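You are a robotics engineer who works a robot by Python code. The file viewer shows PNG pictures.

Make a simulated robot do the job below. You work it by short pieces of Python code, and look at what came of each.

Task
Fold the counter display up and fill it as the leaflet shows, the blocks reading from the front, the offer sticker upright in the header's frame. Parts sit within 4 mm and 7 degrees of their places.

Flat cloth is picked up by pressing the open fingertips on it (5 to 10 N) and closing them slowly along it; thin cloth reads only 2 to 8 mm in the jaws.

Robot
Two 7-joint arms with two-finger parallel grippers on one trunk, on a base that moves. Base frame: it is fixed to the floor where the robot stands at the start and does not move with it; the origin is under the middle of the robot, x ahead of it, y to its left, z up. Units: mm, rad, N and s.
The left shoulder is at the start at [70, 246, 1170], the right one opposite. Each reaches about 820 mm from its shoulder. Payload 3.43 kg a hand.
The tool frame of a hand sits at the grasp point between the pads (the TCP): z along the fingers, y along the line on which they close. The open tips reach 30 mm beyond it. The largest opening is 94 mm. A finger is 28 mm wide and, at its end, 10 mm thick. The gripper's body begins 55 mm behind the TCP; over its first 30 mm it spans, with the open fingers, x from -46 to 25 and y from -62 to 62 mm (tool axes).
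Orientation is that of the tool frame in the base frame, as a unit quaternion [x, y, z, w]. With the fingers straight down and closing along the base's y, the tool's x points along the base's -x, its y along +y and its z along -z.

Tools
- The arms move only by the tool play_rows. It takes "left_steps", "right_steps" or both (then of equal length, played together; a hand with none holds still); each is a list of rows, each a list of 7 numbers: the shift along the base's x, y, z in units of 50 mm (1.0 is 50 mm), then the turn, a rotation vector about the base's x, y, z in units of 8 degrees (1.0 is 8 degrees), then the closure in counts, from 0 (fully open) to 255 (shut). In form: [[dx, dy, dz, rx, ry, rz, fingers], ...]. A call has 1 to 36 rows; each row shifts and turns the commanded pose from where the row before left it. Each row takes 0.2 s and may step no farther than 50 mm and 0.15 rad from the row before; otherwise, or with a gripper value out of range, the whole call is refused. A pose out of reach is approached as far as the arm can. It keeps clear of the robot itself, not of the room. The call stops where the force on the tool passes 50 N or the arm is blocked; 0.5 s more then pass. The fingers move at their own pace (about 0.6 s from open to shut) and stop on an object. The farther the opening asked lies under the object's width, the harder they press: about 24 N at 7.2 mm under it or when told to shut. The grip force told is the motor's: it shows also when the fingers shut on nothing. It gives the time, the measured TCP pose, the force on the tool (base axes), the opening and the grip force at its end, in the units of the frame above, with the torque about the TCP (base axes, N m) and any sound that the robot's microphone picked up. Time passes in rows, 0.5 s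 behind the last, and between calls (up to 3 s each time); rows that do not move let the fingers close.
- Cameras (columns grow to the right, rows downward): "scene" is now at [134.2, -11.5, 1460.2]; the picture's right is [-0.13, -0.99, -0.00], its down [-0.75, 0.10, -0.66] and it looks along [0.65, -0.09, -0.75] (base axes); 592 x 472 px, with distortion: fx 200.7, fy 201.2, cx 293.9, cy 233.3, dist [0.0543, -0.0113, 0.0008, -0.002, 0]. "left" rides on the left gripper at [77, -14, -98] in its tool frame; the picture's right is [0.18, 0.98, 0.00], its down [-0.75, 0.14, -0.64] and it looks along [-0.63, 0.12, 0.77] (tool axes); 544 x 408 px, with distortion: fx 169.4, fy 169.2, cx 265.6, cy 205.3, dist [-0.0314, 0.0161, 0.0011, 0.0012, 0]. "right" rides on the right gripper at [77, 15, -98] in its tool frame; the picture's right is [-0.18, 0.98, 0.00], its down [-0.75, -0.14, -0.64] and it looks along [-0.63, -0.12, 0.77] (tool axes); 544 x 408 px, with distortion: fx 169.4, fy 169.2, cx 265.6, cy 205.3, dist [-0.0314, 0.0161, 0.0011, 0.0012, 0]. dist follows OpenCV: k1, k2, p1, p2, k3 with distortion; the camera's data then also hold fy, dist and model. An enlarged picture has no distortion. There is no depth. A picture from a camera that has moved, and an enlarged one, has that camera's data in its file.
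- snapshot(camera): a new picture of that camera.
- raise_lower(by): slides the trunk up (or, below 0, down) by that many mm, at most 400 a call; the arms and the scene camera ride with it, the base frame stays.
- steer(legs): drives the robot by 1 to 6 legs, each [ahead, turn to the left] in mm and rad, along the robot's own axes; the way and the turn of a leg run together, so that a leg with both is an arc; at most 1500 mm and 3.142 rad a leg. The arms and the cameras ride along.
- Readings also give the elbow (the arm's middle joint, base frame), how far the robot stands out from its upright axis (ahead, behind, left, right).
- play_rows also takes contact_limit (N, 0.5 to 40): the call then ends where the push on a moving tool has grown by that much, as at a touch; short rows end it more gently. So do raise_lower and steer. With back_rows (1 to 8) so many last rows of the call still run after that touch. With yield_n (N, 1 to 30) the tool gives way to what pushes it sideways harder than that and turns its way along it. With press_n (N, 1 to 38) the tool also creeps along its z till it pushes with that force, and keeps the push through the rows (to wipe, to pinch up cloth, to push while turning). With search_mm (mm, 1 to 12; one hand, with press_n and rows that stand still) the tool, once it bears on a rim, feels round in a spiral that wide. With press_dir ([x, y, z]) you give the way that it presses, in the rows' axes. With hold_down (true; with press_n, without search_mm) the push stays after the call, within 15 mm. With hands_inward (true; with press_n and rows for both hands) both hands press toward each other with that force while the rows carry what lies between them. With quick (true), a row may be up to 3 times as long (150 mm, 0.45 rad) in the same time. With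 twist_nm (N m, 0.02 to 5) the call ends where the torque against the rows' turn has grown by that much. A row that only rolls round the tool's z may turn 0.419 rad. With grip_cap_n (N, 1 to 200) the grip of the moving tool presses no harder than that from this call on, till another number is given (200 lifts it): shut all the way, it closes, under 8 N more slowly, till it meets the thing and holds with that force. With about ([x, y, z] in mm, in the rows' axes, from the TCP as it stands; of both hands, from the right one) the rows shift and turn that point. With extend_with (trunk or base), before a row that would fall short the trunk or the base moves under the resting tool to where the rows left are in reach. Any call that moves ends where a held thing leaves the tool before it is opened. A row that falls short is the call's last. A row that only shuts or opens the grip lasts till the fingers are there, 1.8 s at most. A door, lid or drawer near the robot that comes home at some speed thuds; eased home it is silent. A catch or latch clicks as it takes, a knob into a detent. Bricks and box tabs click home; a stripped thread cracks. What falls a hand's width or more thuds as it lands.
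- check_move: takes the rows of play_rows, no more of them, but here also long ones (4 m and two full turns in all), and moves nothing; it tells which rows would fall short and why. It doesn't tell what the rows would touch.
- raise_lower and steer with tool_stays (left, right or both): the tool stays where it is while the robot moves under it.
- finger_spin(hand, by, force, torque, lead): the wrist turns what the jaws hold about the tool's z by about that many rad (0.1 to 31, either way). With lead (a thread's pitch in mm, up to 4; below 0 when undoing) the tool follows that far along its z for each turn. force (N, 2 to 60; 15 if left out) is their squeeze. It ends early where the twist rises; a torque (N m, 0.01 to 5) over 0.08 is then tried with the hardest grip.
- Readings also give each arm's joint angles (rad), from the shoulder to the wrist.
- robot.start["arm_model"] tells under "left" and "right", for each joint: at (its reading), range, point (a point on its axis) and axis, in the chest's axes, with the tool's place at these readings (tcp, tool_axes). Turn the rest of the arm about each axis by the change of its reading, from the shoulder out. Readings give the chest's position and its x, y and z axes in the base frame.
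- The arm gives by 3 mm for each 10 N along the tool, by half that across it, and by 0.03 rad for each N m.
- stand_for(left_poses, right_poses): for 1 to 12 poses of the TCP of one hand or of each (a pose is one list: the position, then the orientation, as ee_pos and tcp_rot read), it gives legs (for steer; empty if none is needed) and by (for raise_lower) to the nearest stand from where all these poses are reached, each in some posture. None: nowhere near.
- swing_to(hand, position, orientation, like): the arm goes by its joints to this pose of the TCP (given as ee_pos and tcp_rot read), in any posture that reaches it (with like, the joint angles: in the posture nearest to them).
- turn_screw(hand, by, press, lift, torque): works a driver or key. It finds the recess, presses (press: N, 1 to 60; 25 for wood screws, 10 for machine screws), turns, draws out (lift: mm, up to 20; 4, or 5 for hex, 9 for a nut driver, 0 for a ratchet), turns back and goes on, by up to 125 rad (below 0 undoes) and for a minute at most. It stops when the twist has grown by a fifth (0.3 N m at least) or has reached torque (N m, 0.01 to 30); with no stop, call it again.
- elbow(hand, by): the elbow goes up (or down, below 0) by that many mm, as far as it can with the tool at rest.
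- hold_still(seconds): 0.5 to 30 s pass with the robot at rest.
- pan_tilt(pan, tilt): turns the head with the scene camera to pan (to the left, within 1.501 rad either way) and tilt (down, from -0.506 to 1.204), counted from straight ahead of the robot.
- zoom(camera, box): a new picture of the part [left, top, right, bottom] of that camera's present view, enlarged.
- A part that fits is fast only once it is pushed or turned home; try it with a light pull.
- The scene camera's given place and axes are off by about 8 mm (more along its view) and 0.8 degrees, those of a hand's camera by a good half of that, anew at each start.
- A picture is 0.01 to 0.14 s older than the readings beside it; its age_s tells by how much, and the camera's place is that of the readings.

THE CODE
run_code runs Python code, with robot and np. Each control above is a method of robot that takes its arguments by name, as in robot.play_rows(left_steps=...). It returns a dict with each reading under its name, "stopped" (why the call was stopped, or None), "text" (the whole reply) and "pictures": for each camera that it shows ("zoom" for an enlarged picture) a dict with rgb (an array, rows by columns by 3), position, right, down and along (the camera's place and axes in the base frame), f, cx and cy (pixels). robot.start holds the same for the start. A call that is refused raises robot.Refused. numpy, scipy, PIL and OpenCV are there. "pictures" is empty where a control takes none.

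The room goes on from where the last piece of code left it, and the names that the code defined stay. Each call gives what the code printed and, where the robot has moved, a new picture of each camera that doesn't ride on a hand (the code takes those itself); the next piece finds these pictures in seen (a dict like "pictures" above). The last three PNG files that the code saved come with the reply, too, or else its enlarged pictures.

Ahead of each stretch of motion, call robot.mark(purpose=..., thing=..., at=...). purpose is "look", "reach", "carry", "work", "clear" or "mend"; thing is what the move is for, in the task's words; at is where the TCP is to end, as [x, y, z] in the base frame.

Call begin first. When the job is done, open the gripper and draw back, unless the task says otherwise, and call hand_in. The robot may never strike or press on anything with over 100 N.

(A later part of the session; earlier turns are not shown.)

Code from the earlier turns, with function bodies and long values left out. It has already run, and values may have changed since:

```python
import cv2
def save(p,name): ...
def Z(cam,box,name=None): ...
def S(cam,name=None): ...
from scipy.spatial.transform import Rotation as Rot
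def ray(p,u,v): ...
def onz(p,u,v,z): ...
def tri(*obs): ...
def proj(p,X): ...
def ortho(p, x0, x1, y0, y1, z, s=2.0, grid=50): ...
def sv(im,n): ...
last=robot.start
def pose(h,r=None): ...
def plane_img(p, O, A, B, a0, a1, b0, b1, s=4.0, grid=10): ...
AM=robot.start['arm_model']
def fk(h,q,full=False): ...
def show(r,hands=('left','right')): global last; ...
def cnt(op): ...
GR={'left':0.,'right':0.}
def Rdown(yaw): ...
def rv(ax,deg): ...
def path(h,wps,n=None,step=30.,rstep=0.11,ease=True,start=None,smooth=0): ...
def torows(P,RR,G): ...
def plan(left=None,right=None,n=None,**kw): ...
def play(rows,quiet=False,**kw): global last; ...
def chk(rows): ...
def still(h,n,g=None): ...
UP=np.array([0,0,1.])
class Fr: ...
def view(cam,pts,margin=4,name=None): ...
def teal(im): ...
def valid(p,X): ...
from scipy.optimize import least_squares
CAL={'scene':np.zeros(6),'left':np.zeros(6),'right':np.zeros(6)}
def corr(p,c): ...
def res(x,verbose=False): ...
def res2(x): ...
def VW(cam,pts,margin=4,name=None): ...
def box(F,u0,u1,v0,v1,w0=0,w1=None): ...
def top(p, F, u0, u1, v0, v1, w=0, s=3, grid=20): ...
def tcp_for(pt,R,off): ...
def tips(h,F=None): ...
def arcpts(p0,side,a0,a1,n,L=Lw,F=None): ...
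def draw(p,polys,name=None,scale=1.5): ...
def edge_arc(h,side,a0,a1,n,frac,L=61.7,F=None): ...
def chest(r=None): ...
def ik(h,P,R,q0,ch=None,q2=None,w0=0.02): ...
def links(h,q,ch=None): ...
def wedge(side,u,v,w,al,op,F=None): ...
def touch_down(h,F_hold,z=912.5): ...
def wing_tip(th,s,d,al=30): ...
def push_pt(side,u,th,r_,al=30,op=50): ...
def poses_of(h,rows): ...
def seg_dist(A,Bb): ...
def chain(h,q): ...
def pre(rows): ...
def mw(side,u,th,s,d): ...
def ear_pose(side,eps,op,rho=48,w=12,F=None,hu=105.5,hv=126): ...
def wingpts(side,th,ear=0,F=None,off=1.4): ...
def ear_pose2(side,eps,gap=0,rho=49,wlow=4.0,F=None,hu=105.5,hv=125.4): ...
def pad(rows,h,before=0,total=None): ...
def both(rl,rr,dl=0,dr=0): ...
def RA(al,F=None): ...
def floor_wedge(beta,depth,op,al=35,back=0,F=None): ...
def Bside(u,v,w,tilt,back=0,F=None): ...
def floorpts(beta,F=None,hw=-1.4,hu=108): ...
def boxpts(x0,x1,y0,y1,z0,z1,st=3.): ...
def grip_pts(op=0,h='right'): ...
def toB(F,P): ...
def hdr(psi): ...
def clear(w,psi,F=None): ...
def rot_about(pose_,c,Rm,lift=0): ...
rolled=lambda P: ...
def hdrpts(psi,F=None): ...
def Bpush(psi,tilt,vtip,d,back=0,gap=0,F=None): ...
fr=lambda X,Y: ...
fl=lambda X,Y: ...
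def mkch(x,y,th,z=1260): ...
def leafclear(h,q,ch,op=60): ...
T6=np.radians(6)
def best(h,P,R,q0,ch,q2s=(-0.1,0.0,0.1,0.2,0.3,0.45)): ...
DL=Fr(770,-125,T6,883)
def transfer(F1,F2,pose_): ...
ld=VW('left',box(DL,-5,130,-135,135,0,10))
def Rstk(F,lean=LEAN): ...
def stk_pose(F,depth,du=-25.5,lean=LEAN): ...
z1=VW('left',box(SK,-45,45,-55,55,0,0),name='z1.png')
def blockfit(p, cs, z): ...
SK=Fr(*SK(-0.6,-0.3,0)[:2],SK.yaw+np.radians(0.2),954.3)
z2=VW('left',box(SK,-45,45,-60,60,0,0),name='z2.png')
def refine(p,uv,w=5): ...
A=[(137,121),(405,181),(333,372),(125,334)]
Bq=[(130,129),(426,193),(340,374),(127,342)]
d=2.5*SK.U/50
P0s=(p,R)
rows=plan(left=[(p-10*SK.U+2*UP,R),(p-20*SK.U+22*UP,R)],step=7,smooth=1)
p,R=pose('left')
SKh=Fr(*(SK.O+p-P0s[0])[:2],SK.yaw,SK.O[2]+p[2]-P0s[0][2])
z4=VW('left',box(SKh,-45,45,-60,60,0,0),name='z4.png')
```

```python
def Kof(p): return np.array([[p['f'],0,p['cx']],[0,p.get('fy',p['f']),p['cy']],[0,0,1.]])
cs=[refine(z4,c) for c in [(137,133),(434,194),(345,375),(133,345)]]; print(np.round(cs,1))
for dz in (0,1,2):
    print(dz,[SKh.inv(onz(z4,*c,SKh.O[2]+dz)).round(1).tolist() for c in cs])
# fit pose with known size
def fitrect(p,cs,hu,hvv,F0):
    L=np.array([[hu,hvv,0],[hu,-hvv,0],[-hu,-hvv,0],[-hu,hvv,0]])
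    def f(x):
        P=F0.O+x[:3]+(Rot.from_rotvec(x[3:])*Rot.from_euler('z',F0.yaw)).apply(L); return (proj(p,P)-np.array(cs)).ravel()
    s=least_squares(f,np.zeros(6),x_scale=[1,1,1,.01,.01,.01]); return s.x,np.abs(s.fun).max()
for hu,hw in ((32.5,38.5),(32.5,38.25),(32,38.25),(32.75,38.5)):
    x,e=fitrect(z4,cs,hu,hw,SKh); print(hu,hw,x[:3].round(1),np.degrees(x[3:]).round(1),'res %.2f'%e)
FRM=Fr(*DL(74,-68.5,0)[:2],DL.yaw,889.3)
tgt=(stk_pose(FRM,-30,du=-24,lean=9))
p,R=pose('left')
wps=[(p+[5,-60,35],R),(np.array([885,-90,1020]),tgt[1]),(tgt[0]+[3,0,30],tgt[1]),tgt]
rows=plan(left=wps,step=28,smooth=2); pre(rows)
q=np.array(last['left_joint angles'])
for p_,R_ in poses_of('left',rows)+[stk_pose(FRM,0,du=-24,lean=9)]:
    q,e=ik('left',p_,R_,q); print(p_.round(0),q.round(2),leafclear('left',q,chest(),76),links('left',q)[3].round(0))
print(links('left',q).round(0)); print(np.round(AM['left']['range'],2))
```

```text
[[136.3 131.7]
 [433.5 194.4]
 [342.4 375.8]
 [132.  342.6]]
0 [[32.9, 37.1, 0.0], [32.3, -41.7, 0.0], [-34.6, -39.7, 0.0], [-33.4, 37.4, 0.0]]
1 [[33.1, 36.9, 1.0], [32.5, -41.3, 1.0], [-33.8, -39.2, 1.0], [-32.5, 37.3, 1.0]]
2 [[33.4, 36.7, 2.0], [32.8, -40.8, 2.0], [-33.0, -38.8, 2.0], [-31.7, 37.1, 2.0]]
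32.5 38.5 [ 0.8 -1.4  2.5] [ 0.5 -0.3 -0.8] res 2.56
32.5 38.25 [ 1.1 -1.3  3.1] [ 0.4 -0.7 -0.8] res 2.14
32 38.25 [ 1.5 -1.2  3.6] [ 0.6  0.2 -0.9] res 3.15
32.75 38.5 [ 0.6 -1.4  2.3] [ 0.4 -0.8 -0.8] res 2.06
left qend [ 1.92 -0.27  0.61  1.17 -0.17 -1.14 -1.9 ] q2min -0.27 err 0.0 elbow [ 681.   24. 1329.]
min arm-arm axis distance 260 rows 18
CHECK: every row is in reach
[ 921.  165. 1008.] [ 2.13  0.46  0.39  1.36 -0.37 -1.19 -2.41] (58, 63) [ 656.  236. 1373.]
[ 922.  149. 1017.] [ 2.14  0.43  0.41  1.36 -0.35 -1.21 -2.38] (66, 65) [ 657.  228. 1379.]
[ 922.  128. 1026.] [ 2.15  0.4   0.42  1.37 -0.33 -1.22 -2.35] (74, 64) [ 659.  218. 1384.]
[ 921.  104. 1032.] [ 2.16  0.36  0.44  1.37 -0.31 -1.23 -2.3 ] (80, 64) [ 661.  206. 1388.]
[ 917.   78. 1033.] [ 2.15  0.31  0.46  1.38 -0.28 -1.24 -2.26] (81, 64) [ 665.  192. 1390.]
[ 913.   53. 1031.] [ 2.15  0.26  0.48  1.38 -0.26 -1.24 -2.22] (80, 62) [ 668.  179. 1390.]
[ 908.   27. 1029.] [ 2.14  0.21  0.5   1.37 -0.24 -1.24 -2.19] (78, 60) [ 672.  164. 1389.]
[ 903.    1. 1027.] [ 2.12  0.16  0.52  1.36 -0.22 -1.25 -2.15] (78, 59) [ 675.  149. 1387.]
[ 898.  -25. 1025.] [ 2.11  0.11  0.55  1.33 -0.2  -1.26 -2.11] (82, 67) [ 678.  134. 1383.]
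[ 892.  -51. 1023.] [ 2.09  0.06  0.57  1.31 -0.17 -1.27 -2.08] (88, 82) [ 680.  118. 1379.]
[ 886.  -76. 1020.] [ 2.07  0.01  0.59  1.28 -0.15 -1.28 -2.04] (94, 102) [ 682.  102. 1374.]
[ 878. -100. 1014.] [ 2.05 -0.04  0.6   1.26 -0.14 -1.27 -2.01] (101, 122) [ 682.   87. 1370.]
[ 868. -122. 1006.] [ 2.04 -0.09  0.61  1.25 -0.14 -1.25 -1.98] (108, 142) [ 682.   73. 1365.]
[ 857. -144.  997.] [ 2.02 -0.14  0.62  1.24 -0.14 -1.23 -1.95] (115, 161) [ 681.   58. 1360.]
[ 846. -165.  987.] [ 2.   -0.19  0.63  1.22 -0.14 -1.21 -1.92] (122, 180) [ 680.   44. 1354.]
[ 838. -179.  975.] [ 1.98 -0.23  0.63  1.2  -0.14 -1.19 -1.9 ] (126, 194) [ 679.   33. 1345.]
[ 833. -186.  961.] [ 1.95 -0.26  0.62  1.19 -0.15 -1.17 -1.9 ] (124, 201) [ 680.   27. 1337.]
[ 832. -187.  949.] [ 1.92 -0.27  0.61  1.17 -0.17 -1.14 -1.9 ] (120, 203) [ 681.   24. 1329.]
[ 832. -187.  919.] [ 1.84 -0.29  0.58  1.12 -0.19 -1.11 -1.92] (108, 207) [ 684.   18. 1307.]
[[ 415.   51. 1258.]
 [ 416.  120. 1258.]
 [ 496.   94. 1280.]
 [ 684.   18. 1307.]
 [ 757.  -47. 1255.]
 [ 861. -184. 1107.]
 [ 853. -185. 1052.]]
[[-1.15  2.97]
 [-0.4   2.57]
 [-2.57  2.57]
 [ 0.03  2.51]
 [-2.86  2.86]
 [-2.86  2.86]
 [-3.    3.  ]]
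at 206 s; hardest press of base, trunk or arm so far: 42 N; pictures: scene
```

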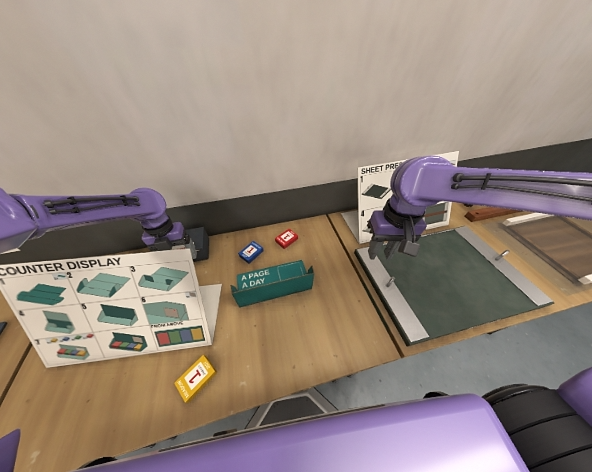

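```python
fin=stk_pose(FRM,0,du=-24,lean=9)
qf=q.copy()
for th in (-0.016,-0.12,-0.25):
    ch=mkch(342,-125,th,1257); print('heading',th)
    qq=qf.copy()
    for q2 in (-0.3,-0.2,-0.15,-0.1,-0.05,0,0.05,0.1,0.2):
        qq2,e=ik('left',*fin,qq,ch,q2=q2)
        c,C=ch; L=(C@fk('left',qq2,True)[2].T).T+c
        print('  ',q2,qq2.round(2),'e %.1f'%e,leafclear('left',qq2,ch,76),L[3].round(0)); qq=qq2
```

```text
heading -0.016
   -0.3 [ 1.85 -0.3   0.56  1.12 -0.16 -1.1  -1.94] e 0.0 (110, 207) [ 682.   15. 1309.]
   -0.2 [ 1.78 -0.2   0.72  1.12 -0.39 -1.18 -1.8 ] e 0.0 (91, 207) [ 693.   39. 1292.]
   -0.15 [ 1.73 -0.15  0.81  1.12 -0.5  -1.23 -1.74] e 0.0 (80, 207) [ 697.   51. 1281.]
   -0.1 [ 1.67 -0.1   0.92  1.12 -0.62 -1.29 -1.67] e 0.0 (68, 207) [ 701.   63. 1267.]
   -0.05 [ 1.59 -0.05  1.04  1.12 -0.75 -1.38 -1.6 ] e 0.0 (54, 207) [ 703.   76. 1249.]
   0 [ 1.49 -0.    1.2   1.12 -0.89 -1.5  -1.52] e 0.0 (40, 207) [ 703.   88. 1223.]
   0.05 [ 1.27  0.05  1.54  1.13 -1.14 -1.75 -1.39] e 0.2 (25, 206) [ 693.   99. 1170.]
   0.1 [ 1.25  0.06  1.57  1.14 -1.16 -1.77 -1.38] e 2.2 (23, 205) [ 691.  102. 1165.]
   0.2 [ 1.25  0.08  1.57  1.17 -1.16 -1.77 -1.38] e 6.1 (21, 201) [ 691.  108. 1165.]
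heading -0.12
   -0.3 [ 1.98 -0.3   0.38  1.29  0.07 -0.96 -2.09] e 0.0 (132, 207) [ 689.  -15. 1340.]
   -0.2 [ 1.93 -0.2   0.5   1.29 -0.15 -0.99 -1.95] e 0.0 (117, 207) [ 702.    8. 1332.]
   -0.15 [ 1.9  -0.15  0.57  1.29 -0.26 -1.02 -1.88] e 0.0 (109, 207) [ 708.   20. 1325.]
   -0.1 [ 1.87 -0.1   0.63  1.29 -0.36 -1.05 -1.82] e 0.0 (99, 207) [ 714.   32. 1318.]
   -0.05 [ 1.83 -0.05  0.71  1.29 -0.46 -1.1  -1.75] e 0.0 (89, 207) [ 719.   44. 1308.]
   0 [ 1.78 -0.    0.79  1.29 -0.56 -1.15 -1.68] e 0.0 (77, 207) [ 724.   56. 1297.]
   0.05 [ 1.72  0.05  0.88  1.29 -0.66 -1.21 -1.62] e 0.0 (65, 207) [ 727.   68. 1283.]
   0.1 [ 1.66  0.1   0.99  1.29 -0.77 -1.29 -1.55] e 0.0 (50, 207) [ 730.   81. 1266.]
   0.2 [ 1.43  0.2   1.31  1.29 -1.01 -1.55 -1.39] e 0.0 (15, 207) [ 728.  106. 1210.]
heading -0.25
   -0.3 [ 2.09 -0.3   0.21  1.47  0.32 -0.83 -2.29] e 0.0 (156, 207) [ 694.  -55. 1367.]
   -0.2 [ 2.06 -0.2   0.3   1.47  0.1  -0.83 -2.15] e 0.0 (144, 207) [ 708.  -33. 1364.]
   -0.15 [ 2.04 -0.15  0.35  1.47 -0.01 -0.84 -2.08] e 0.0 (138, 207) [ 716.  -21. 1361.]
   -0.1 [ 2.02 -0.1   0.4   1.47 -0.11 -0.86 -2.  ] e 0.0 (131, 207) [ 722.  -10. 1357.]
   -0.05 [ 2.   -0.05  0.45  1.47 -0.21 -0.88 -1.93] e 0.0 (124, 207) [ 729.    2. 1353.]
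   0 [ 1.97 -0.    0.51  1.47 -0.31 -0.91 -1.86] e 0.0 (116, 207) [ 735.   14. 1346.]
   0.05 [ 1.94  0.05  0.57  1.47 -0.41 -0.94 -1.79] e 0.0 (107, 207) [ 741.   26. 1339.]
   0.1 [ 1.91  0.1   0.63  1.47 -0.5  -0.98 -1.72] e 0.0 (97, 207) [ 746.   38. 1330.]
   0.2 [ 1.82  0.2   0.77  1.47 -0.67 -1.09 -1.6 ] e 0.0 (75, 207) [ 755.   62. 1308.]
at 206 s; hardest press of base, trunk or arm so far: 42 N; pictures: none, as the robot has not moved
```

```python
x,e=fitrect(z4,cs,32.6,38.4,SKh)
p,R=pose('left')
STK_c=R.inv().apply(SKh.O+np.array([0.7,-1.4,2.0])-p); STK_R=R.inv()*Rot.from_euler('z',SKh.yaw+np.radians(-0.7))
print(STK_c, STK_R.as_matrix().round(3))
def stk_tcp(F,h,tilt):
    # sticker centre h above F, far edge tilted down by tilt
    Rs=rv(F.V,tilt)*Rot.from_euler('z',F.yaw); R=Rs*STK_R.inv(); return F(0,0,h)-R.apply(STK_c),R
t1=stk_tcp(FRM,4,5); print(t1[0])
wps=[(p+[3,-60,25],R),(np.array([872,-118,995]),t1[1])]
rows=plan(left=wps,step=28,smooth=2); pre(rows)
r=play(rows)
pl=corr(S('left','left.png'),CAL['left'])
zh1=VW('left',box(DL,0,130,-130,-10,6,6),name='zh1.png')
```

```text
[24.31  0.22 21.95] [[ 1.    0.01 -0.07]
 [ 0.01 -1.    0.  ]
 [-0.07 -0.   -1.  ]]
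[ 830.3  -187.5   918.79]
left qend [ 2.01 -0.09  0.61  1.23 -0.15 -1.24 -1.98] q2min -0.09 err 0.0 elbow [ 685.   74. 1357.]
min arm-arm axis distance 331 rows 13
CHECK: every row is in reach
t 209.3 stopped: None
left [ 871.3 -117.2  996.2] F [ 0.1 -0.5  0. ] T [-0.03, 0.02, -0.01] open 75.5 g 5.1 q [2.01, -0.08, 0.61, 1.24, -0.16, -1.23, -1.98]
right [ 739.1 -400.1 1145.5] F [ 0.2 -0.4  0.5] T [-0.01, 0.01, 0.02] open 29.7 g 0.0 q [2.81, 0.99, 0.44, 2.2, -0.63, -1.55, 1.39]
  >> left joints allow a turn about the tool's z of: [1.571, -1.92]
  >> hardest press of base, trunk or arm so far: 42 N
  >> stops so far: 2, the hardest at 81 N
at 209 s; hardest press of base, trunk or arm so far: 42 N; pictures: scene, left.png, zh1.png
```

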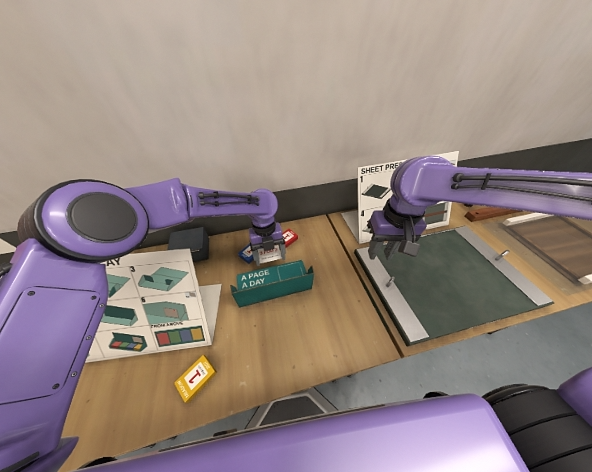

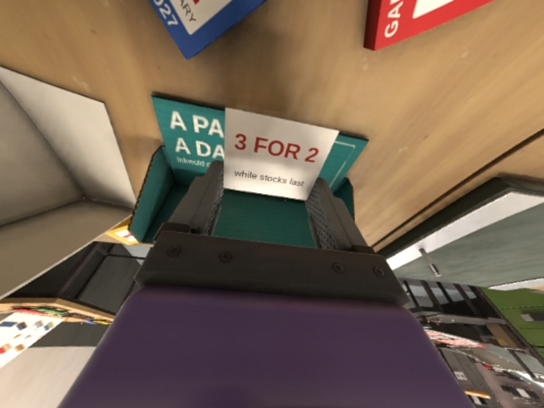

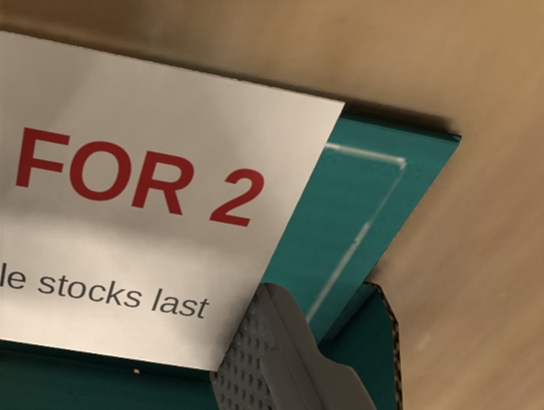

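```python
for uv in [(403,163),(461,137),(330,147),(312,310)]: print(uv,DL.inv(onz(zh1,*uv,889.3)).round(1))
zs=VW('scene',box(DL,-5,125,-135,135,0,107),name='zs.png')
sv(top(zs,DL,0,130,-140,140,6.3,s=4),'zs_top.png')
zr=VW('left',box(Fr(1020,-185,0,880),-70,70,-70,70,0,25),name='zr.png')
```

```text
(403, 163) [ 112.7 -108.5    6.3]
(461, 137) [ 124.  -120.9    6.3]
(330, 147) [113.1 -83.4   6.3]
(312, 310) [  50.  -109.5    6.3]
at 209 s; hardest press of base, trunk or arm so far: 42 N; pictures: zs.png, zs_top.png, zr.png
```

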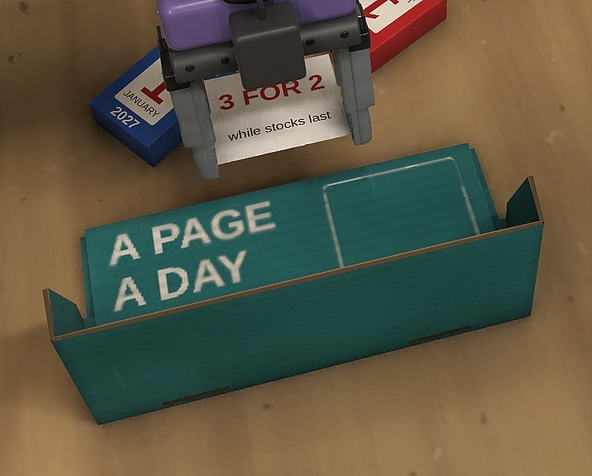

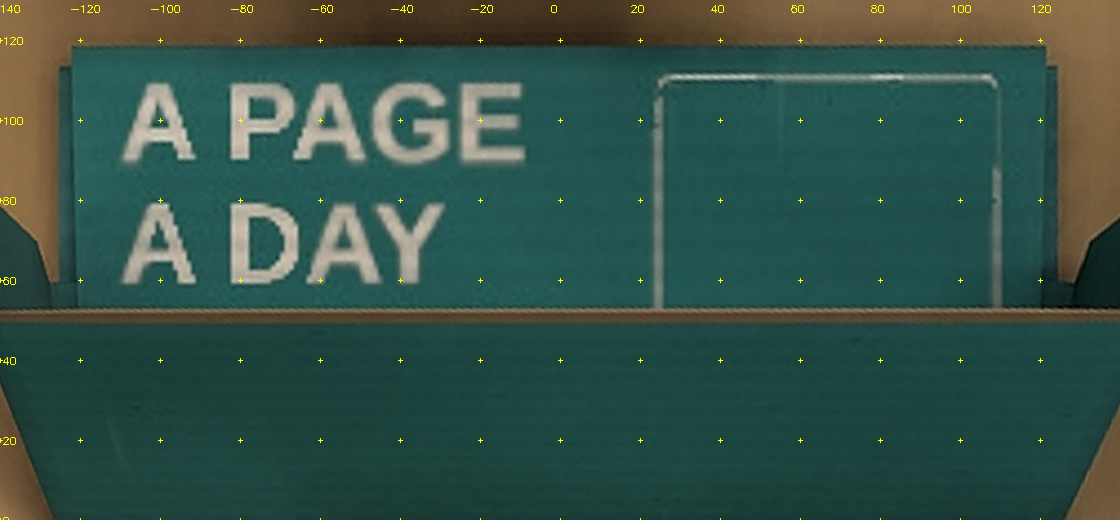

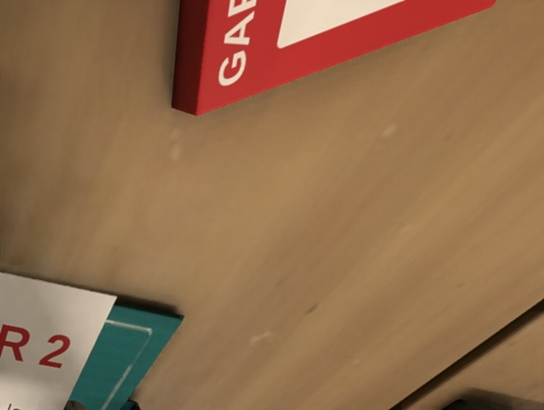

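```python
FRM=Fr(*DL(74.5,-67,0)[:2],DL.yaw,889.3)
r=robot.elbow(hand='left',by=-55); show(r,('left',)); print(r['left_elbow'])
t1=stk_tcp(FRM,16,5)
rows=plan(left=[(t1[0]+[4,3,35],t1[1]),t1],step=22,smooth=1); pre(rows)
q=np.array(last['left_joint angles'])
F_,B_=grip_pts(76,'left')
for p_,R_ in poses_of('left',rows)+[stk_tcp(FRM,3,5)]:
    q,e=ik('left',p_,R_,q); G=np.array([DL.inv(x) for x in p_+R_.apply(np.vstack([F_[::7],B_]))]); m=G[:,2]<112
    print(p_.round(0),q.round(2),leafclear('left',q,chest(),76),links('left',q)[3].round(0),'min u below rim',G[m,0].min().round(1) if m.any() else None)
```

```text
t 210.5 stopped: None
left [ 871.3 -117.   996.4] F [ 0.8  0.2 -0.1] T [-0.02, 0.03, -0.02] open 75.5 g 5.3 q [1.8, 0.13, 1.01, 1.24, -0.58, -1.47, -1.69]
  >> hardest press of base, trunk or arm so far: 42 N
  >> stops so far: 2, the hardest at 81 N
[702.0, 127.4, 1306.2]
left qend [ 1.67 -0.06  0.97  1.16 -0.66 -1.33 -1.61] q2min -0.06 err 0.0 elbow [ 703.   74. 1269.]
min arm-arm axis distance 266 rows 8
CHECK: every row is in reach
[ 867. -124.  993.] [ 1.79  0.12  1.01  1.24 -0.58 -1.45 -1.68] (64, 144) [ 703.  125. 1304.] min u below rim 79.6
[ 861. -135.  988.] [ 1.79  0.09  1.01  1.24 -0.59 -1.44 -1.66] (65, 154) [ 703.  118. 1302.] min u below rim 72.4
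[ 853. -149.  982.] [ 1.78  0.06  1.    1.23 -0.6  -1.42 -1.64] (69, 167) [ 704.  107. 1299.] min u below rim 63.0
[ 845. -164.  974.] [ 1.76  0.02  1.    1.22 -0.6  -1.41 -1.62] (73, 181) [ 703.   96. 1295.] min u below rim 53.0
[ 838. -177.  965.] [ 1.74 -0.02  1.    1.21 -0.61 -1.39 -1.6 ] (75, 193) [ 703.   86. 1289.] min u below rim 44.5
[ 833. -183.  952.] [ 1.72 -0.04  0.99  1.19 -0.63 -1.37 -1.6 ] (72, 200) [ 703.   79. 1282.] min u below rim 39.6
[ 832. -185.  939.] [ 1.69 -0.06  0.98  1.17 -0.65 -1.35 -1.61] (68, 202) [ 703.   76. 1274.] min u below rim 37.5
[ 831. -186.  931.] [ 1.67 -0.06  0.97  1.16 -0.66 -1.33 -1.61] (65, 204) [ 703.   74. 1269.] min u below rim 16.6
[ 831. -186.  918.] [ 1.65 -0.07  0.96  1.14 -0.68 -1.32 -1.63] (61, 205) [ 703.   71. 1260.] min u below rim 16.6
at 211 s; hardest press of base, trunk or arm so far: 42 N; pictures: scene
```

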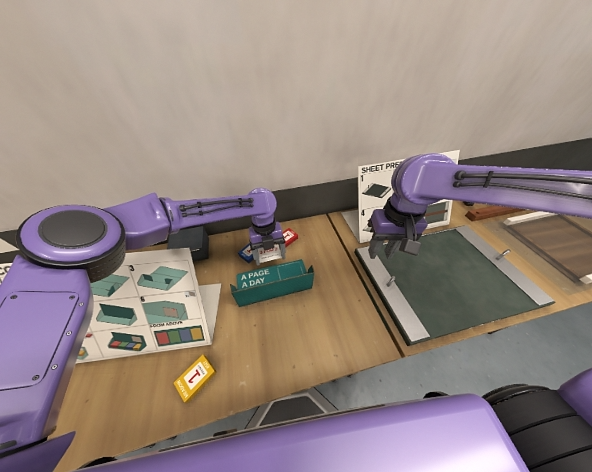

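```python
r=play(rows)
pl=corr(S('left','left.png'),CAL['left'])
zh2=VW('left',box(FRM,-45,55,-60,55,0,10),name='zh2.png')
sv(top(zh2,DL,20,130,-130,-10,6.3,s=7,grid=10),'zh2_top.png')
```

```text
t 212.6 stopped: None
left [ 829.4 -188.1  929.8] F [ 0.2 -0.5  0.2] T [-0.02, 0.06, 0.0] open 75.5 g 5.3 q [1.66, -0.06, 0.98, 1.16, -0.67, -1.34, -1.61]
right [ 738.4 -400.9 1143.6] F [-0.1 -0.2  0.6] T [0.01, -0.01, -0.02] open 29.7 g 0.0 q [2.82, 0.99, 0.45, 2.2, -0.62, -1.55, 1.39]
  >> left joints allow a turn about the tool's z of: [1.571, -2.967]
  >> hardest press of base, trunk or arm so far: 42 N
  >> stops so far: 2, the hardest at 81 N
at 213 s; hardest press of base, trunk or arm so far: 42 N; pictures: scene, left.png, zh2.png, zh2_top.png
```

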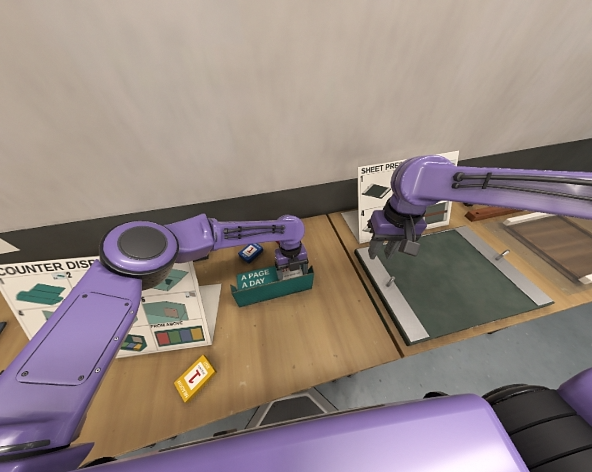

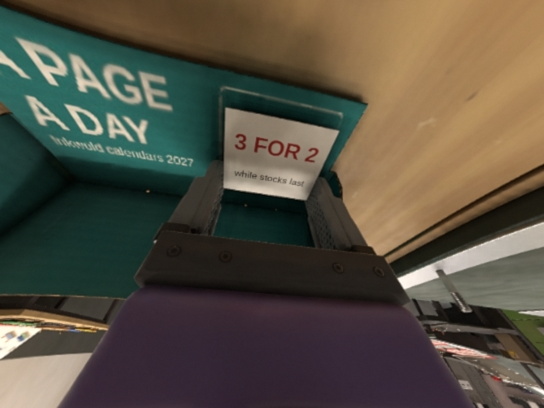

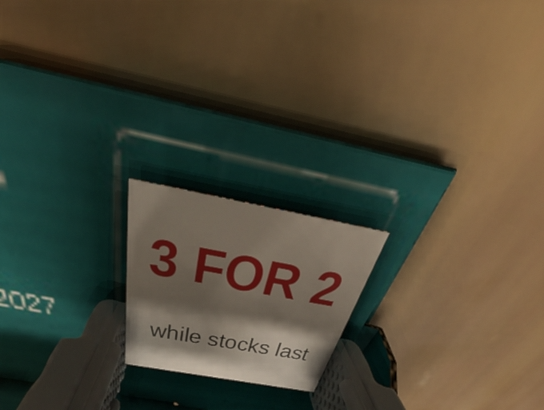

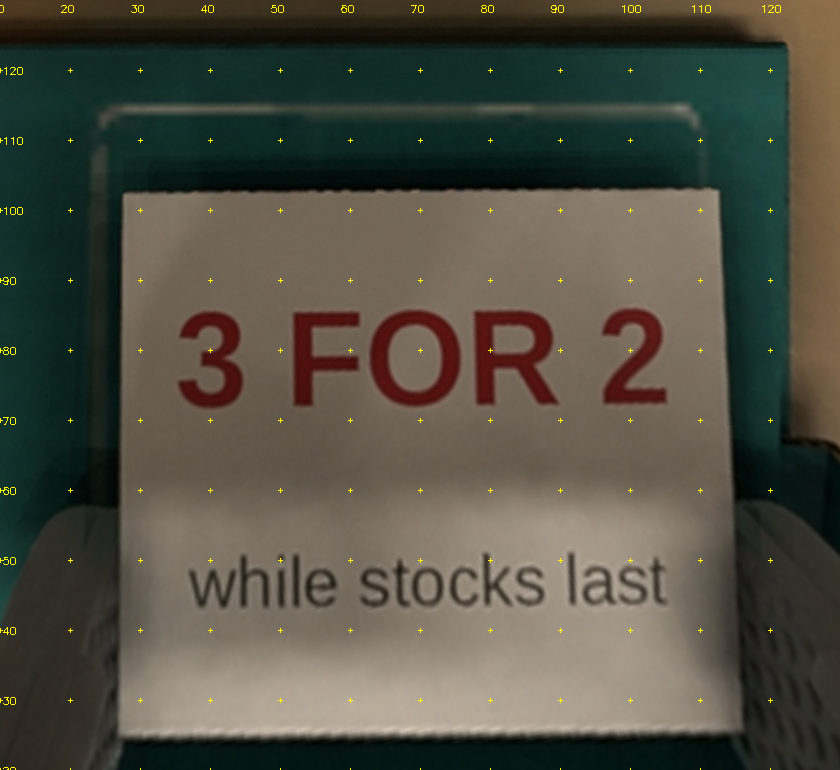

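```python
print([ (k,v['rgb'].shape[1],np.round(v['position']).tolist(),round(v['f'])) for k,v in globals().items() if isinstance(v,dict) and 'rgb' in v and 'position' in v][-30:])
def ridge(p,P0,P1,n=15,hw=3.0):
    # bright line near the 3D segment; returns image points
    g=cv2.GaussianBlur(p['rgb'][:,:,0].astype(np.float32),(0,0),1.0); out=[]
    d=(P1-P0)/np.linalg.norm(P1-P0); nn=np.cross(d,UP); ts=np.linspace(-hw,hw,61)
    for s in np.linspace(0,1,n):
        P=P0+(P1-P0)*s+ts[:,None]*nn; uv=proj(p,P).astype(np.float32)
        val=cv2.remap(g,uv[None,:,0],uv[None,:,1],cv2.INTER_LINEAR)[0]; w=np.clip(val-(val.max()+np.median(val))/2,0,None)
        out.append((uv*w[:,None]).sum(0)/w.sum())
    return np.array(out)
Ls={'top2':(zh2,ridge(zh2,DL(114.3,-32,6.3),DL(114.3,-102,6.3))),'left2':(zh2,ridge(zh2,DL(108,-24.3,6.3),DL(70,-23.8,6.3),hw=2.5)),'right2':(zh2,ridge(zh2,DL(110,-110.3,6.3),DL(106,-110.3,6.3),n=4)),
    'top1':(zh1,ridge(zh1,DL(113,-88,6.3),DL(113,-103,6.3))),'right1':(zh1,ridge(zh1,DL(105,-109,6.3),DL(60,-109.3,6.3)))}
for z in (887,889.3,891.5,894):
    print(z)
    for k,(p_,uv) in Ls.items():
        P=np.array([DL.inv(onz(p_,*c,z)) for c in uv]); print('   ',k,P[:3].mean(0).round(1),P[-3:].mean(0).round(1))
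p,R=pose('left')
cs2=[refine(zh2,c) for c in [(129,179),(389,232),(316,391),(127,364)]]
C=p+R.apply(STK_c); Rs=R*STK_R
L=np.array([[32.6,38.4,0],[32.6,-38.4,0],[-32.6,-38.4,0],[-32.6,38.4,0]]); print(np.round(cs2,1),proj(zh2,C+Rs.apply(L)).round(1))
print([DL.inv(x).round(1).tolist() for x in C+Rs.apply(L)], DL.inv(C)); tips('left',DL)
```

```text
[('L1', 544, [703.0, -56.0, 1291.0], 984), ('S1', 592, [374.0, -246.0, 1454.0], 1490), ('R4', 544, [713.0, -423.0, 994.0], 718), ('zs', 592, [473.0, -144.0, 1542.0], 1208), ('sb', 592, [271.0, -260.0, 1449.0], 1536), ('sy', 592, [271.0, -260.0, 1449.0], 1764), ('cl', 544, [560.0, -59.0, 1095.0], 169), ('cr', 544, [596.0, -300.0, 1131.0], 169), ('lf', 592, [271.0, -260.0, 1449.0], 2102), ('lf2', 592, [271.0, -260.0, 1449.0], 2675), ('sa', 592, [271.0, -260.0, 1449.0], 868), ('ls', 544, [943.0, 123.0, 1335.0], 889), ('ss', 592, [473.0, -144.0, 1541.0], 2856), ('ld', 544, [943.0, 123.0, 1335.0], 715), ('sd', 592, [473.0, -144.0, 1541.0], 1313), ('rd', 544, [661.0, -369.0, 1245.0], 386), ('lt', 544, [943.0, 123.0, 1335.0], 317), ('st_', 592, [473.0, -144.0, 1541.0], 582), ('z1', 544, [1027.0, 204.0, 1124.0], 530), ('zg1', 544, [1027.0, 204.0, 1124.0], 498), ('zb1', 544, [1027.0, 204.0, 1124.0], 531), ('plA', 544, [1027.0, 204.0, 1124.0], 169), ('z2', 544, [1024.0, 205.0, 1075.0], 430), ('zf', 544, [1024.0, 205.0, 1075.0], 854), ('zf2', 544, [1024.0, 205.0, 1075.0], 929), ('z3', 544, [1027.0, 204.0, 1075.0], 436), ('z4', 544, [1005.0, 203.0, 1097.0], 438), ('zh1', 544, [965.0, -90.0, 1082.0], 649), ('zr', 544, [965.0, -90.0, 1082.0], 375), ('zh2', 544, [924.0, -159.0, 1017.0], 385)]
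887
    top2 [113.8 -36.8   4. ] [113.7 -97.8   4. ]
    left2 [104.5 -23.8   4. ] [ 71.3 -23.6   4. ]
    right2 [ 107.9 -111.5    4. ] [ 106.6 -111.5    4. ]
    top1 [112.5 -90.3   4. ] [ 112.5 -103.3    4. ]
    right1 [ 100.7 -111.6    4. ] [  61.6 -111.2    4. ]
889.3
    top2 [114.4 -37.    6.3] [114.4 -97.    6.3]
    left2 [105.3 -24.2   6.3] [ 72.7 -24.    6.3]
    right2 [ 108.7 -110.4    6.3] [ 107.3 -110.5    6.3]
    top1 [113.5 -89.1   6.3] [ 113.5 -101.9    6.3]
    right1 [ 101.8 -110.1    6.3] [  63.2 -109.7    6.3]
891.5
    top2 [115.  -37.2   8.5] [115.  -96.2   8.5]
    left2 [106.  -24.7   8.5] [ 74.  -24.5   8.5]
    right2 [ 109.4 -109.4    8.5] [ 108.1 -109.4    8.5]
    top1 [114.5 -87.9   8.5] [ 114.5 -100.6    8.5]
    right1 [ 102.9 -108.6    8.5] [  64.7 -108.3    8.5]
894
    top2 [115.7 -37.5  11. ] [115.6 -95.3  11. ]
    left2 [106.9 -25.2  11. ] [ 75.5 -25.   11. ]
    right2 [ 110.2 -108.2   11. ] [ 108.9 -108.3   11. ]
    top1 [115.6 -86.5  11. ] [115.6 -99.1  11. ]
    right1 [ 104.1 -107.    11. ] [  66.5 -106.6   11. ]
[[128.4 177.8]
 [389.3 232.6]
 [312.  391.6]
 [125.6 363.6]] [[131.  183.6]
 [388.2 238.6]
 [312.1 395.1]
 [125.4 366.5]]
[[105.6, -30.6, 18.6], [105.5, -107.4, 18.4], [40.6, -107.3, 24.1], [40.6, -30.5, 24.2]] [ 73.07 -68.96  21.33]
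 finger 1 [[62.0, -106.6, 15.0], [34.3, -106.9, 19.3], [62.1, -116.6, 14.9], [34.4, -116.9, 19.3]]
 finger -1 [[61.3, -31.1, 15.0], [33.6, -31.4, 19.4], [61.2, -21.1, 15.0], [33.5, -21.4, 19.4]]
at 213 s; hardest press of base, trunk or arm so far: 42 N; pictures: none, as the robot has not moved
```

```python
def corners_by_edges(p,cs,hw=5):
    g=cv2.GaussianBlur(p['rgb'][:,:,0].astype(np.float32),(0,0),0.8); lines=[]
    for i in range(4):
        a=np.array(cs[i],float); b=np.array(cs[(i+1)%4],float); d=(b-a)/np.linalg.norm(b-a); nn=np.array([-d[1],d[0]]); ts=np.linspace(-hw,hw,41); pts=[]
        for s in np.linspace(0.08,0.92,25):
            uv=(a+(b-a)*s+ts[:,None]*nn).astype(np.float32); val=cv2.remap(g,uv[None,:,0],uv[None,:,1],cv2.INTER_LINEAR)[0]
            gr=np.abs(np.gradient(val)); w=np.clip(gr-gr.max()/2,0,None); pts.append((uv*w[:,None]).sum(0)/w.sum())
        vx,vy,x0,y0=cv2.fitLine(np.array(pts,np.float32),cv2.DIST_HUBER,0,0.01,0.01).ravel(); lines.append(np.cross([x0,y0,1],[x0+vx,y0+vy,1]))
    out=[np.cross(lines[i-1],lines[i]) for i in range(4)]; return [(o[0]/o[2],o[1]/o[2]) for o in out]
c1=corners_by_edges(z1,A); c2=corners_by_edges(z2,Bq)
X=np.array([tri((z1,*a),(z2,*b))[0] for a,b in zip(c1,c2)]); print([SK.inv(x).round(1).tolist() for x in X])
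c3=corners_by_edges(zh2,cs2); print(np.round(c3,1))
F0=Fr(*C[:2],DL.yaw,C[2])
for hu,hw in ((32.5,38.5),(32.5,38.25),(33,38.5),(33,39),(32,38)):
    x,e=fitrect(zh2,c3,hu,hw,F0); print(hu,hw,DL.inv(C+x[:3]).round(1),np.degrees(T6.inv().apply(x[3:]) if isinstance(T6,Rot) else Rot.from_euler('z',-DL.yaw).apply(x[3:])).round(1),'res %.2f'%e)
sv(top(ld,DL,20,135,-130,-10,8.5,s=7,grid=10),'ld_top.png')
```

```text
[[32.8, 38.9, -1.4], [33.1, -37.8, 3.5], [-31.4, -37.5, 2.7], [-31.3, 38.9, 1.8]]
[[127.7 177.3]
 [389.8 232.1]
 [312.8 391.8]
 [124.8 363.7]]
32.5 38.5 [ 74.9 -68.4  21.5] [0.2 4.9 0.3] res 0.62
32.5 38.25 [ 75.2 -68.3  22.1] [0.1 4.5 0.3] res 0.29
33 38.5 [ 74.4 -68.4  21.1] [-0.   4.   0.4] res 0.26
33 39 [ 73.8 -68.7  20. ] [0.2 4.8 0.3] res 0.48
32 38 [ 75.9 -68.2  23. ] [0.3 5.  0.3] res 0.76
at 213 s; hardest press of base, trunk or arm so far: 42 N; pictures: ld_top.png
```

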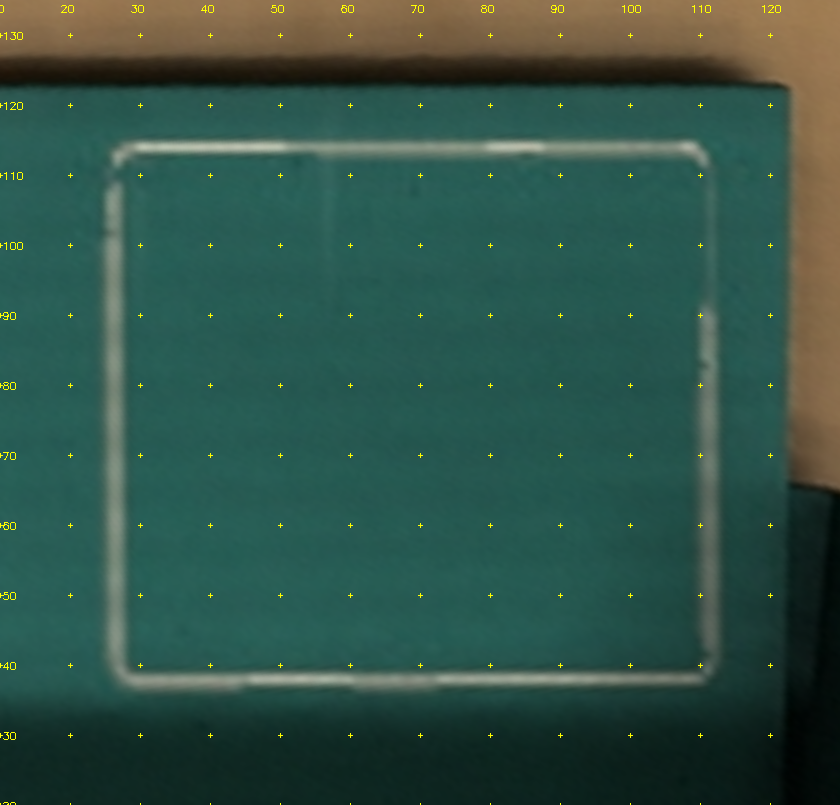

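```python
d=(2.0*DL.U+1.3*DL.V)/50
rows={'left_steps':[[d[0],d[1],-3/50,0,0,0,255],[0,0,-2/50,0,0,0,255],[0,0,-1.5/50,0,0,0,255],[0,0,-1/50,0,0,0,255],[0,0,-1/50,0,0,0,255]]}
r=play(rows,contact_limit=2)
zh3=VW('left',box(FRM,-45,55,-60,55,0,10),name='zh3.png')
p,R=pose('left'); C=p+R.apply(STK_c); F0=Fr(*C[:2],DL.yaw,C[2])
c3=corners_by_edges(zh3,proj(zh3,C+2*DL.U+(R*STK_R).apply(L)),hw=7)
x,e=fitrect(zh3,c3,32.5,38.25,F0); print(DL.inv(C+x[:3]).round(1),np.degrees(Rot.from_euler('z',-DL.yaw).apply(x[3:])).round(1),'res %.2f'%e)
tips('left',DL)
sv(top(zh3,DL,20,130,-130,-10,8.5,s=7,grid=10),'zh3_top.png')
```

```text
t 213.9 stopped: None
left [ 832.7 -186.4  922.1] F [-0.4  0.  -0.2] T [0.0, 0.01, 0.02] open 75.5 g 5.5 q [1.65, -0.07, 0.98, 1.14, -0.68, -1.34, -1.62]
right [ 738.4 -400.8 1143.6] F [ 1.2 -0.7 -0.2] T [0.03, -0.03, 0.0] open 29.7 g 0.0 q [2.82, 0.99, 0.45, 2.2, -0.62, -1.55, 1.39]
  >> left joints allow a turn about the tool's z of: [1.571, -3.142]
  >> hardest press of base, trunk or arm so far: 42 N
  >> stops so far: 2, the hardest at 81 N
[ 77.2 -67.6  14.3] [0.  4.7 0.2] res 0.37
 finger 1 [[65.5, -105.2, 7.3], [37.8, -105.5, 11.6], [65.6, -115.2, 7.2], [37.9, -115.5, 11.6]]
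 finger -1 [[64.7, -29.8, 7.3], [37.1, -30.0, 11.7], [64.6, -19.8, 7.3], [37.0, -20.0, 11.7]]
at 214 s; hardest press of base, trunk or arm so far: 42 N; pictures: scene, zh3.png, zh3_top.png
```

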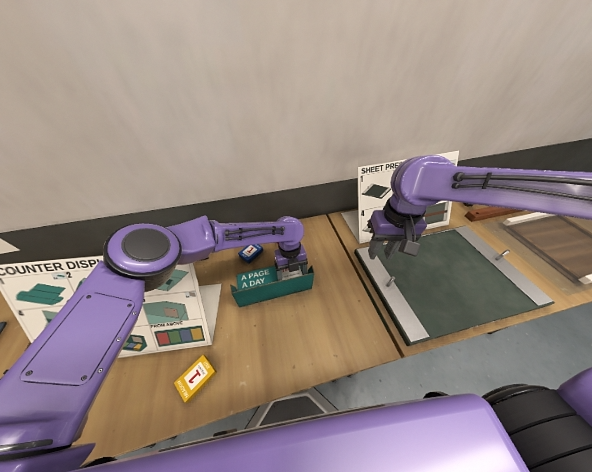

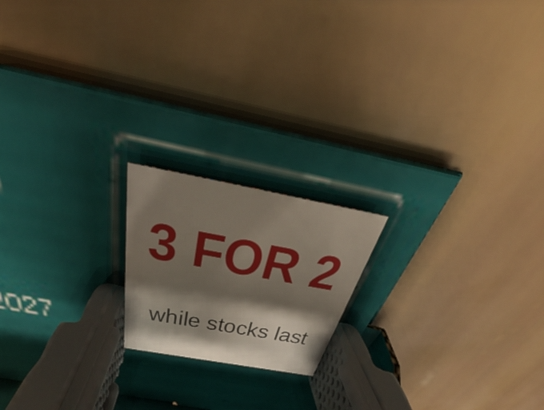

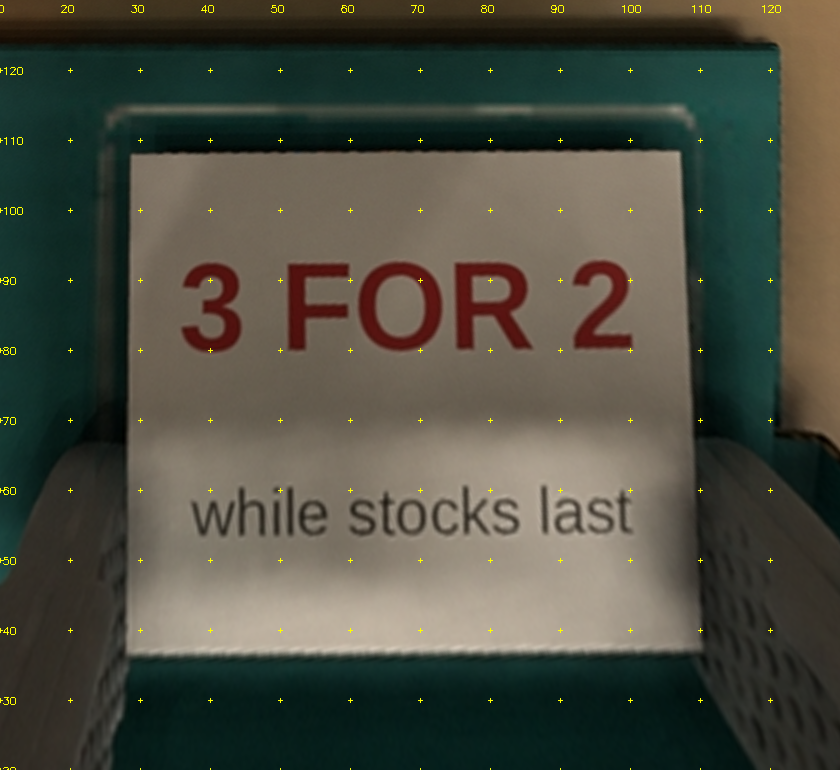

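```python
g=cnt(82)
r=play({'left_steps':[[0,0,-1.5/50,0,0,0,255],[0,0,0,0,0,0,g],[0,0,0,0,0,0,g]]})
zh4=VW('left',box(FRM,-45,55,-60,55,0,10),name='zh4.png')
sv(top(zh4,DL,20,130,-130,-10,7.8,s=7,grid=10),'zh4_top.png')
```

```text
t 214.7 stopped: None
left [ 832.7 -186.4  921.6] F [0.2 0.9 1.9] T [-0.04, -0.04, -0.03] open 81.6 g 0.4 q [1.64, -0.07, 0.98, 1.13, -0.68, -1.33, -1.62]
right [ 738.1 -400.6 1143.7] F [-0.1  0.2  0.7] T [0.03, 0.02, 0.03] open 29.7 g 0.0 q [2.82, 0.99, 0.45, 2.2, -0.62, -1.55, 1.39]
  >> left joints allow a turn about the tool's z of: [1.571, -3.142]
  >> hardest press of base, trunk or arm so far: 42 N
  >> stops so far: 2, the hardest at 81 N
at 215 s; hardest press of base, trunk or arm so far: 42 N; pictures: scene, zh4.png, zh4_top.png
```

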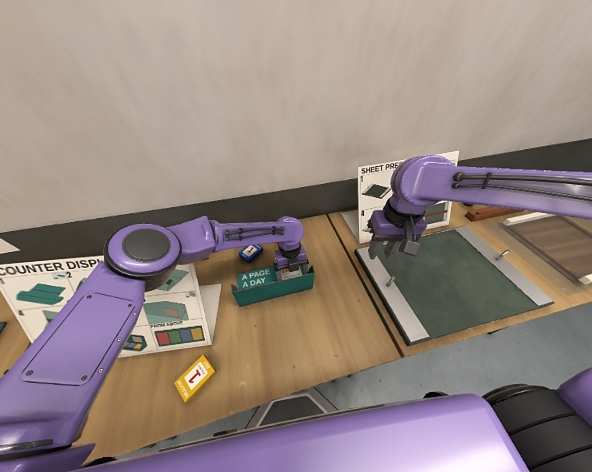

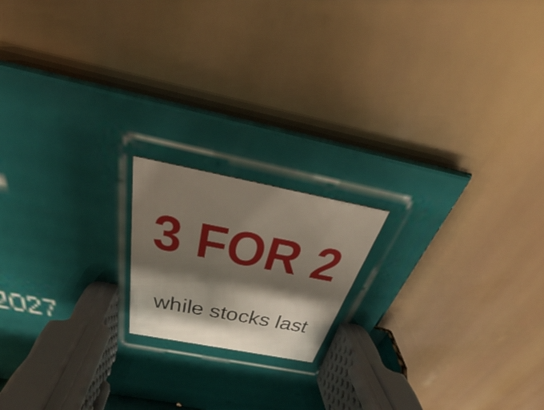

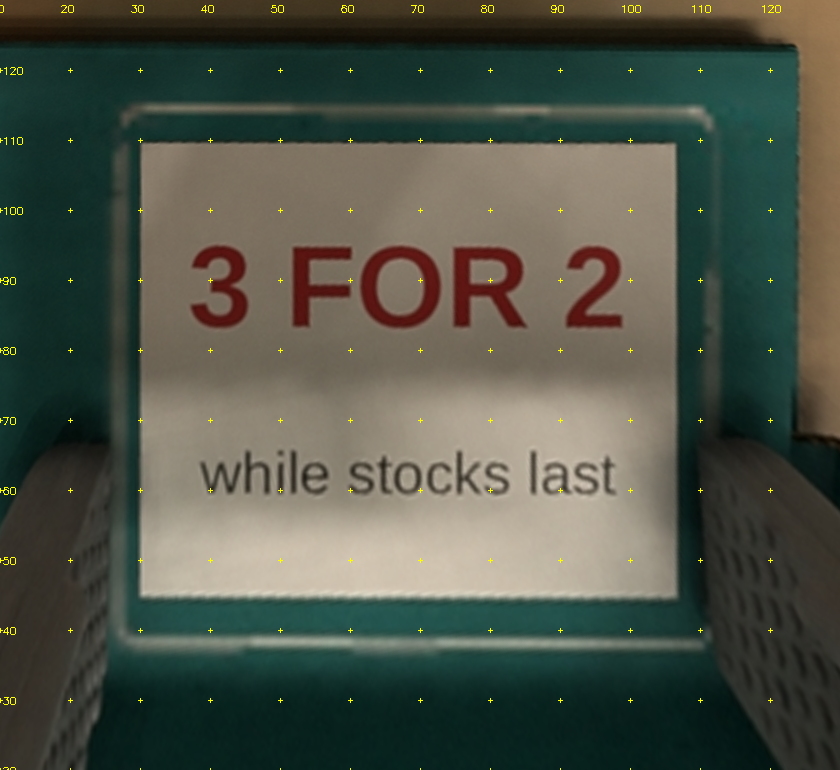

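```python
SC=Fr(*DL(77.2,-68.4,0)[:2],DL.yaw,890.8)
robot.mark(purpose='work',thing='offer sticker (press it on)',at=[float(x) for x in SC(0,0,30)])
p,R=pose('left'); Rv=Rdown(DL.yaw-np.pi)
rows=plan(left=[(p+[0,0,8],R,cnt(78)),(SC(-8,0,43),Rv,cnt(30)),(SC(0,0,41),Rv,cnt(20)),(SC(0,0,34),Rv,cnt(20))],n=8,smooth=0)
r=play(rows,grip_cap_n=200,quiet=True)
r=play(still('left',9),press_n=12)
tips('left',DL)
zh5=VW('left',box(FRM,-45,55,-60,55,0,10),name='zh5.png')
```

```text
t 218.6 stopped: stopped in row 7 (left hand): the held thing left the tool; the commanded pose is now the measured one
left [ 853.5 -184.8  920.2] F [-1.  -0.3  2.2] T [0.02, 0.0, 0.01] open 20.1 g 1.0 q [1.66, -0.08, 0.94, 1.16, -0.86, -1.23, -1.57]
right [ 738.4 -399.5 1147.5] F [-0.7  0.   0.1] T [-0.01, 0.03, 0.0] open 29.7 g 0.0 q [2.81, 0.99, 0.44, 2.2, -0.64, -1.54, 1.38]
  >> left joints allow a turn about the tool's z of: [1.571, -2.967]
  >> hardest press of base, trunk or arm so far: 42 N
  >> stops so far: 2, the hardest at 81 N
  >> stopped in row 7 (left hand): the held thing left the tool; the commanded pose is now the measured one
 finger 1 [[90.8, -78.2, 7.2], [62.8, -78.3, 7.2], [90.9, -88.2, 7.2], [62.9, -88.3, 7.2]]
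 finger -1 [[90.8, -58.1, 7.2], [62.8, -58.2, 7.2], [90.7, -48.1, 7.2], [62.7, -48.2, 7.2]]
at 219 s; hardest press of base, trunk or arm so far: 42 N; pictures: scene, zh5.png
```

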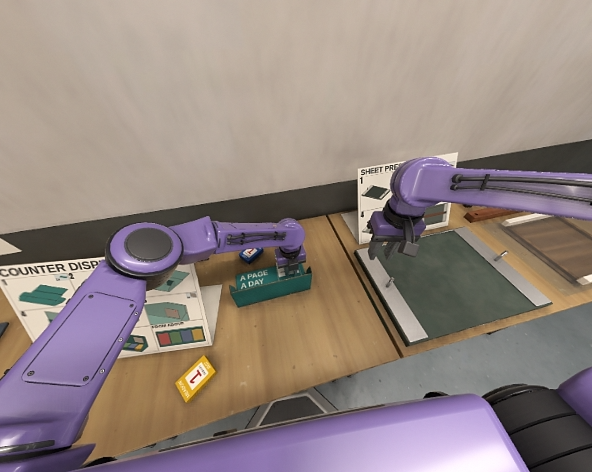

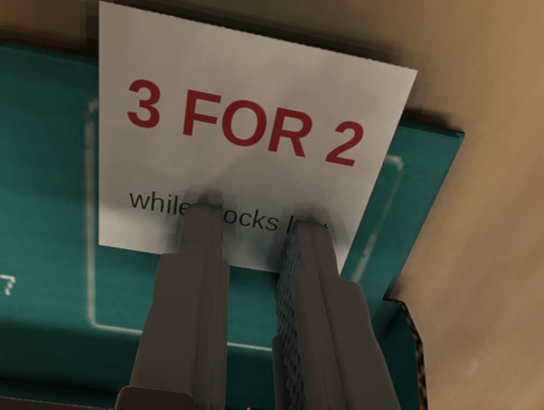

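```python
print(r['text'])
pl=corr(S('left','left.png'),CAL['left'])
zh6=VW('left',box(FRM,-45,85,-65,55,0,10),name='zh6.png')
sv(top(zh6,DL,20,160,-130,-10,7.8,s=6,grid=10),'zh6_top.png')
zs=VW('scene',box(DL,-5,150,-135,0,0,107),name='zs.png')
```

```text
time_s: 218.6
left_ee_pos: [853.5, -184.8, 920.2]
left_tcp_rot: [0.999, 0.054, 0.0, 0.0]
left_wrist_force: [-1.0, -0.3, 2.2]
left_mean force: [0.04, -0.26, 7.22]
left_wrist_torque: [0.02, 0.0, 0.01]
left_opening: 20.1
left_gripper_force: 1.0
left_joint angles: [1.658, -0.084, 0.942, 1.155, -0.859, -1.225, -1.574]
left_elbow: [701.8, 70.3, 1272.6]
right_ee_pos: [738.4, -399.5, 1147.5]
right_tcp_rot: [0.079, 0.997, 0.002, 0.001]
right_wrist_force: [-0.7, 0.0, 0.1]
right_mean force: [-0.03, -0.2, 0.08]
right_wrist_torque: [-0.01, 0.03, 0.0]
right_opening: 29.7
right_gripper_force: 0.0
right_joint angles: [2.81, 0.991, 0.443, 2.199, -0.635, -1.543, 1.384]
right_elbow: [484.4, -608.1, 1412.0]
left joints allow a turn about the tool's z of: [1.571, -2.967]
trunk travel left (down, up): [-843.0, -3.0]
robot x, y, heading: [341.8, -125.3, -0.016]
stands out: [615.0, 272.0, 309.0, 562.0]
chest position: [341.2, -125.3, 1262.4]
chest axes: [[0.9999, -0.0132, 0.0001], [0.0132, 0.9999, 0.0001], [-0.0001, -0.0001, 1.0]]
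head pan, tilt: [-0.134, 0.855]
hardest press of base, trunk or arm so far: 42 N
stops so far: 2, the hardest at 81 N
stopped in row 7 (left hand): the held thing left the tool; the commanded pose is now the measured one
at 219 s; hardest press of base, trunk or arm so far: 42 N; pictures: zh6.png, zh6_top.png, zs.png
```

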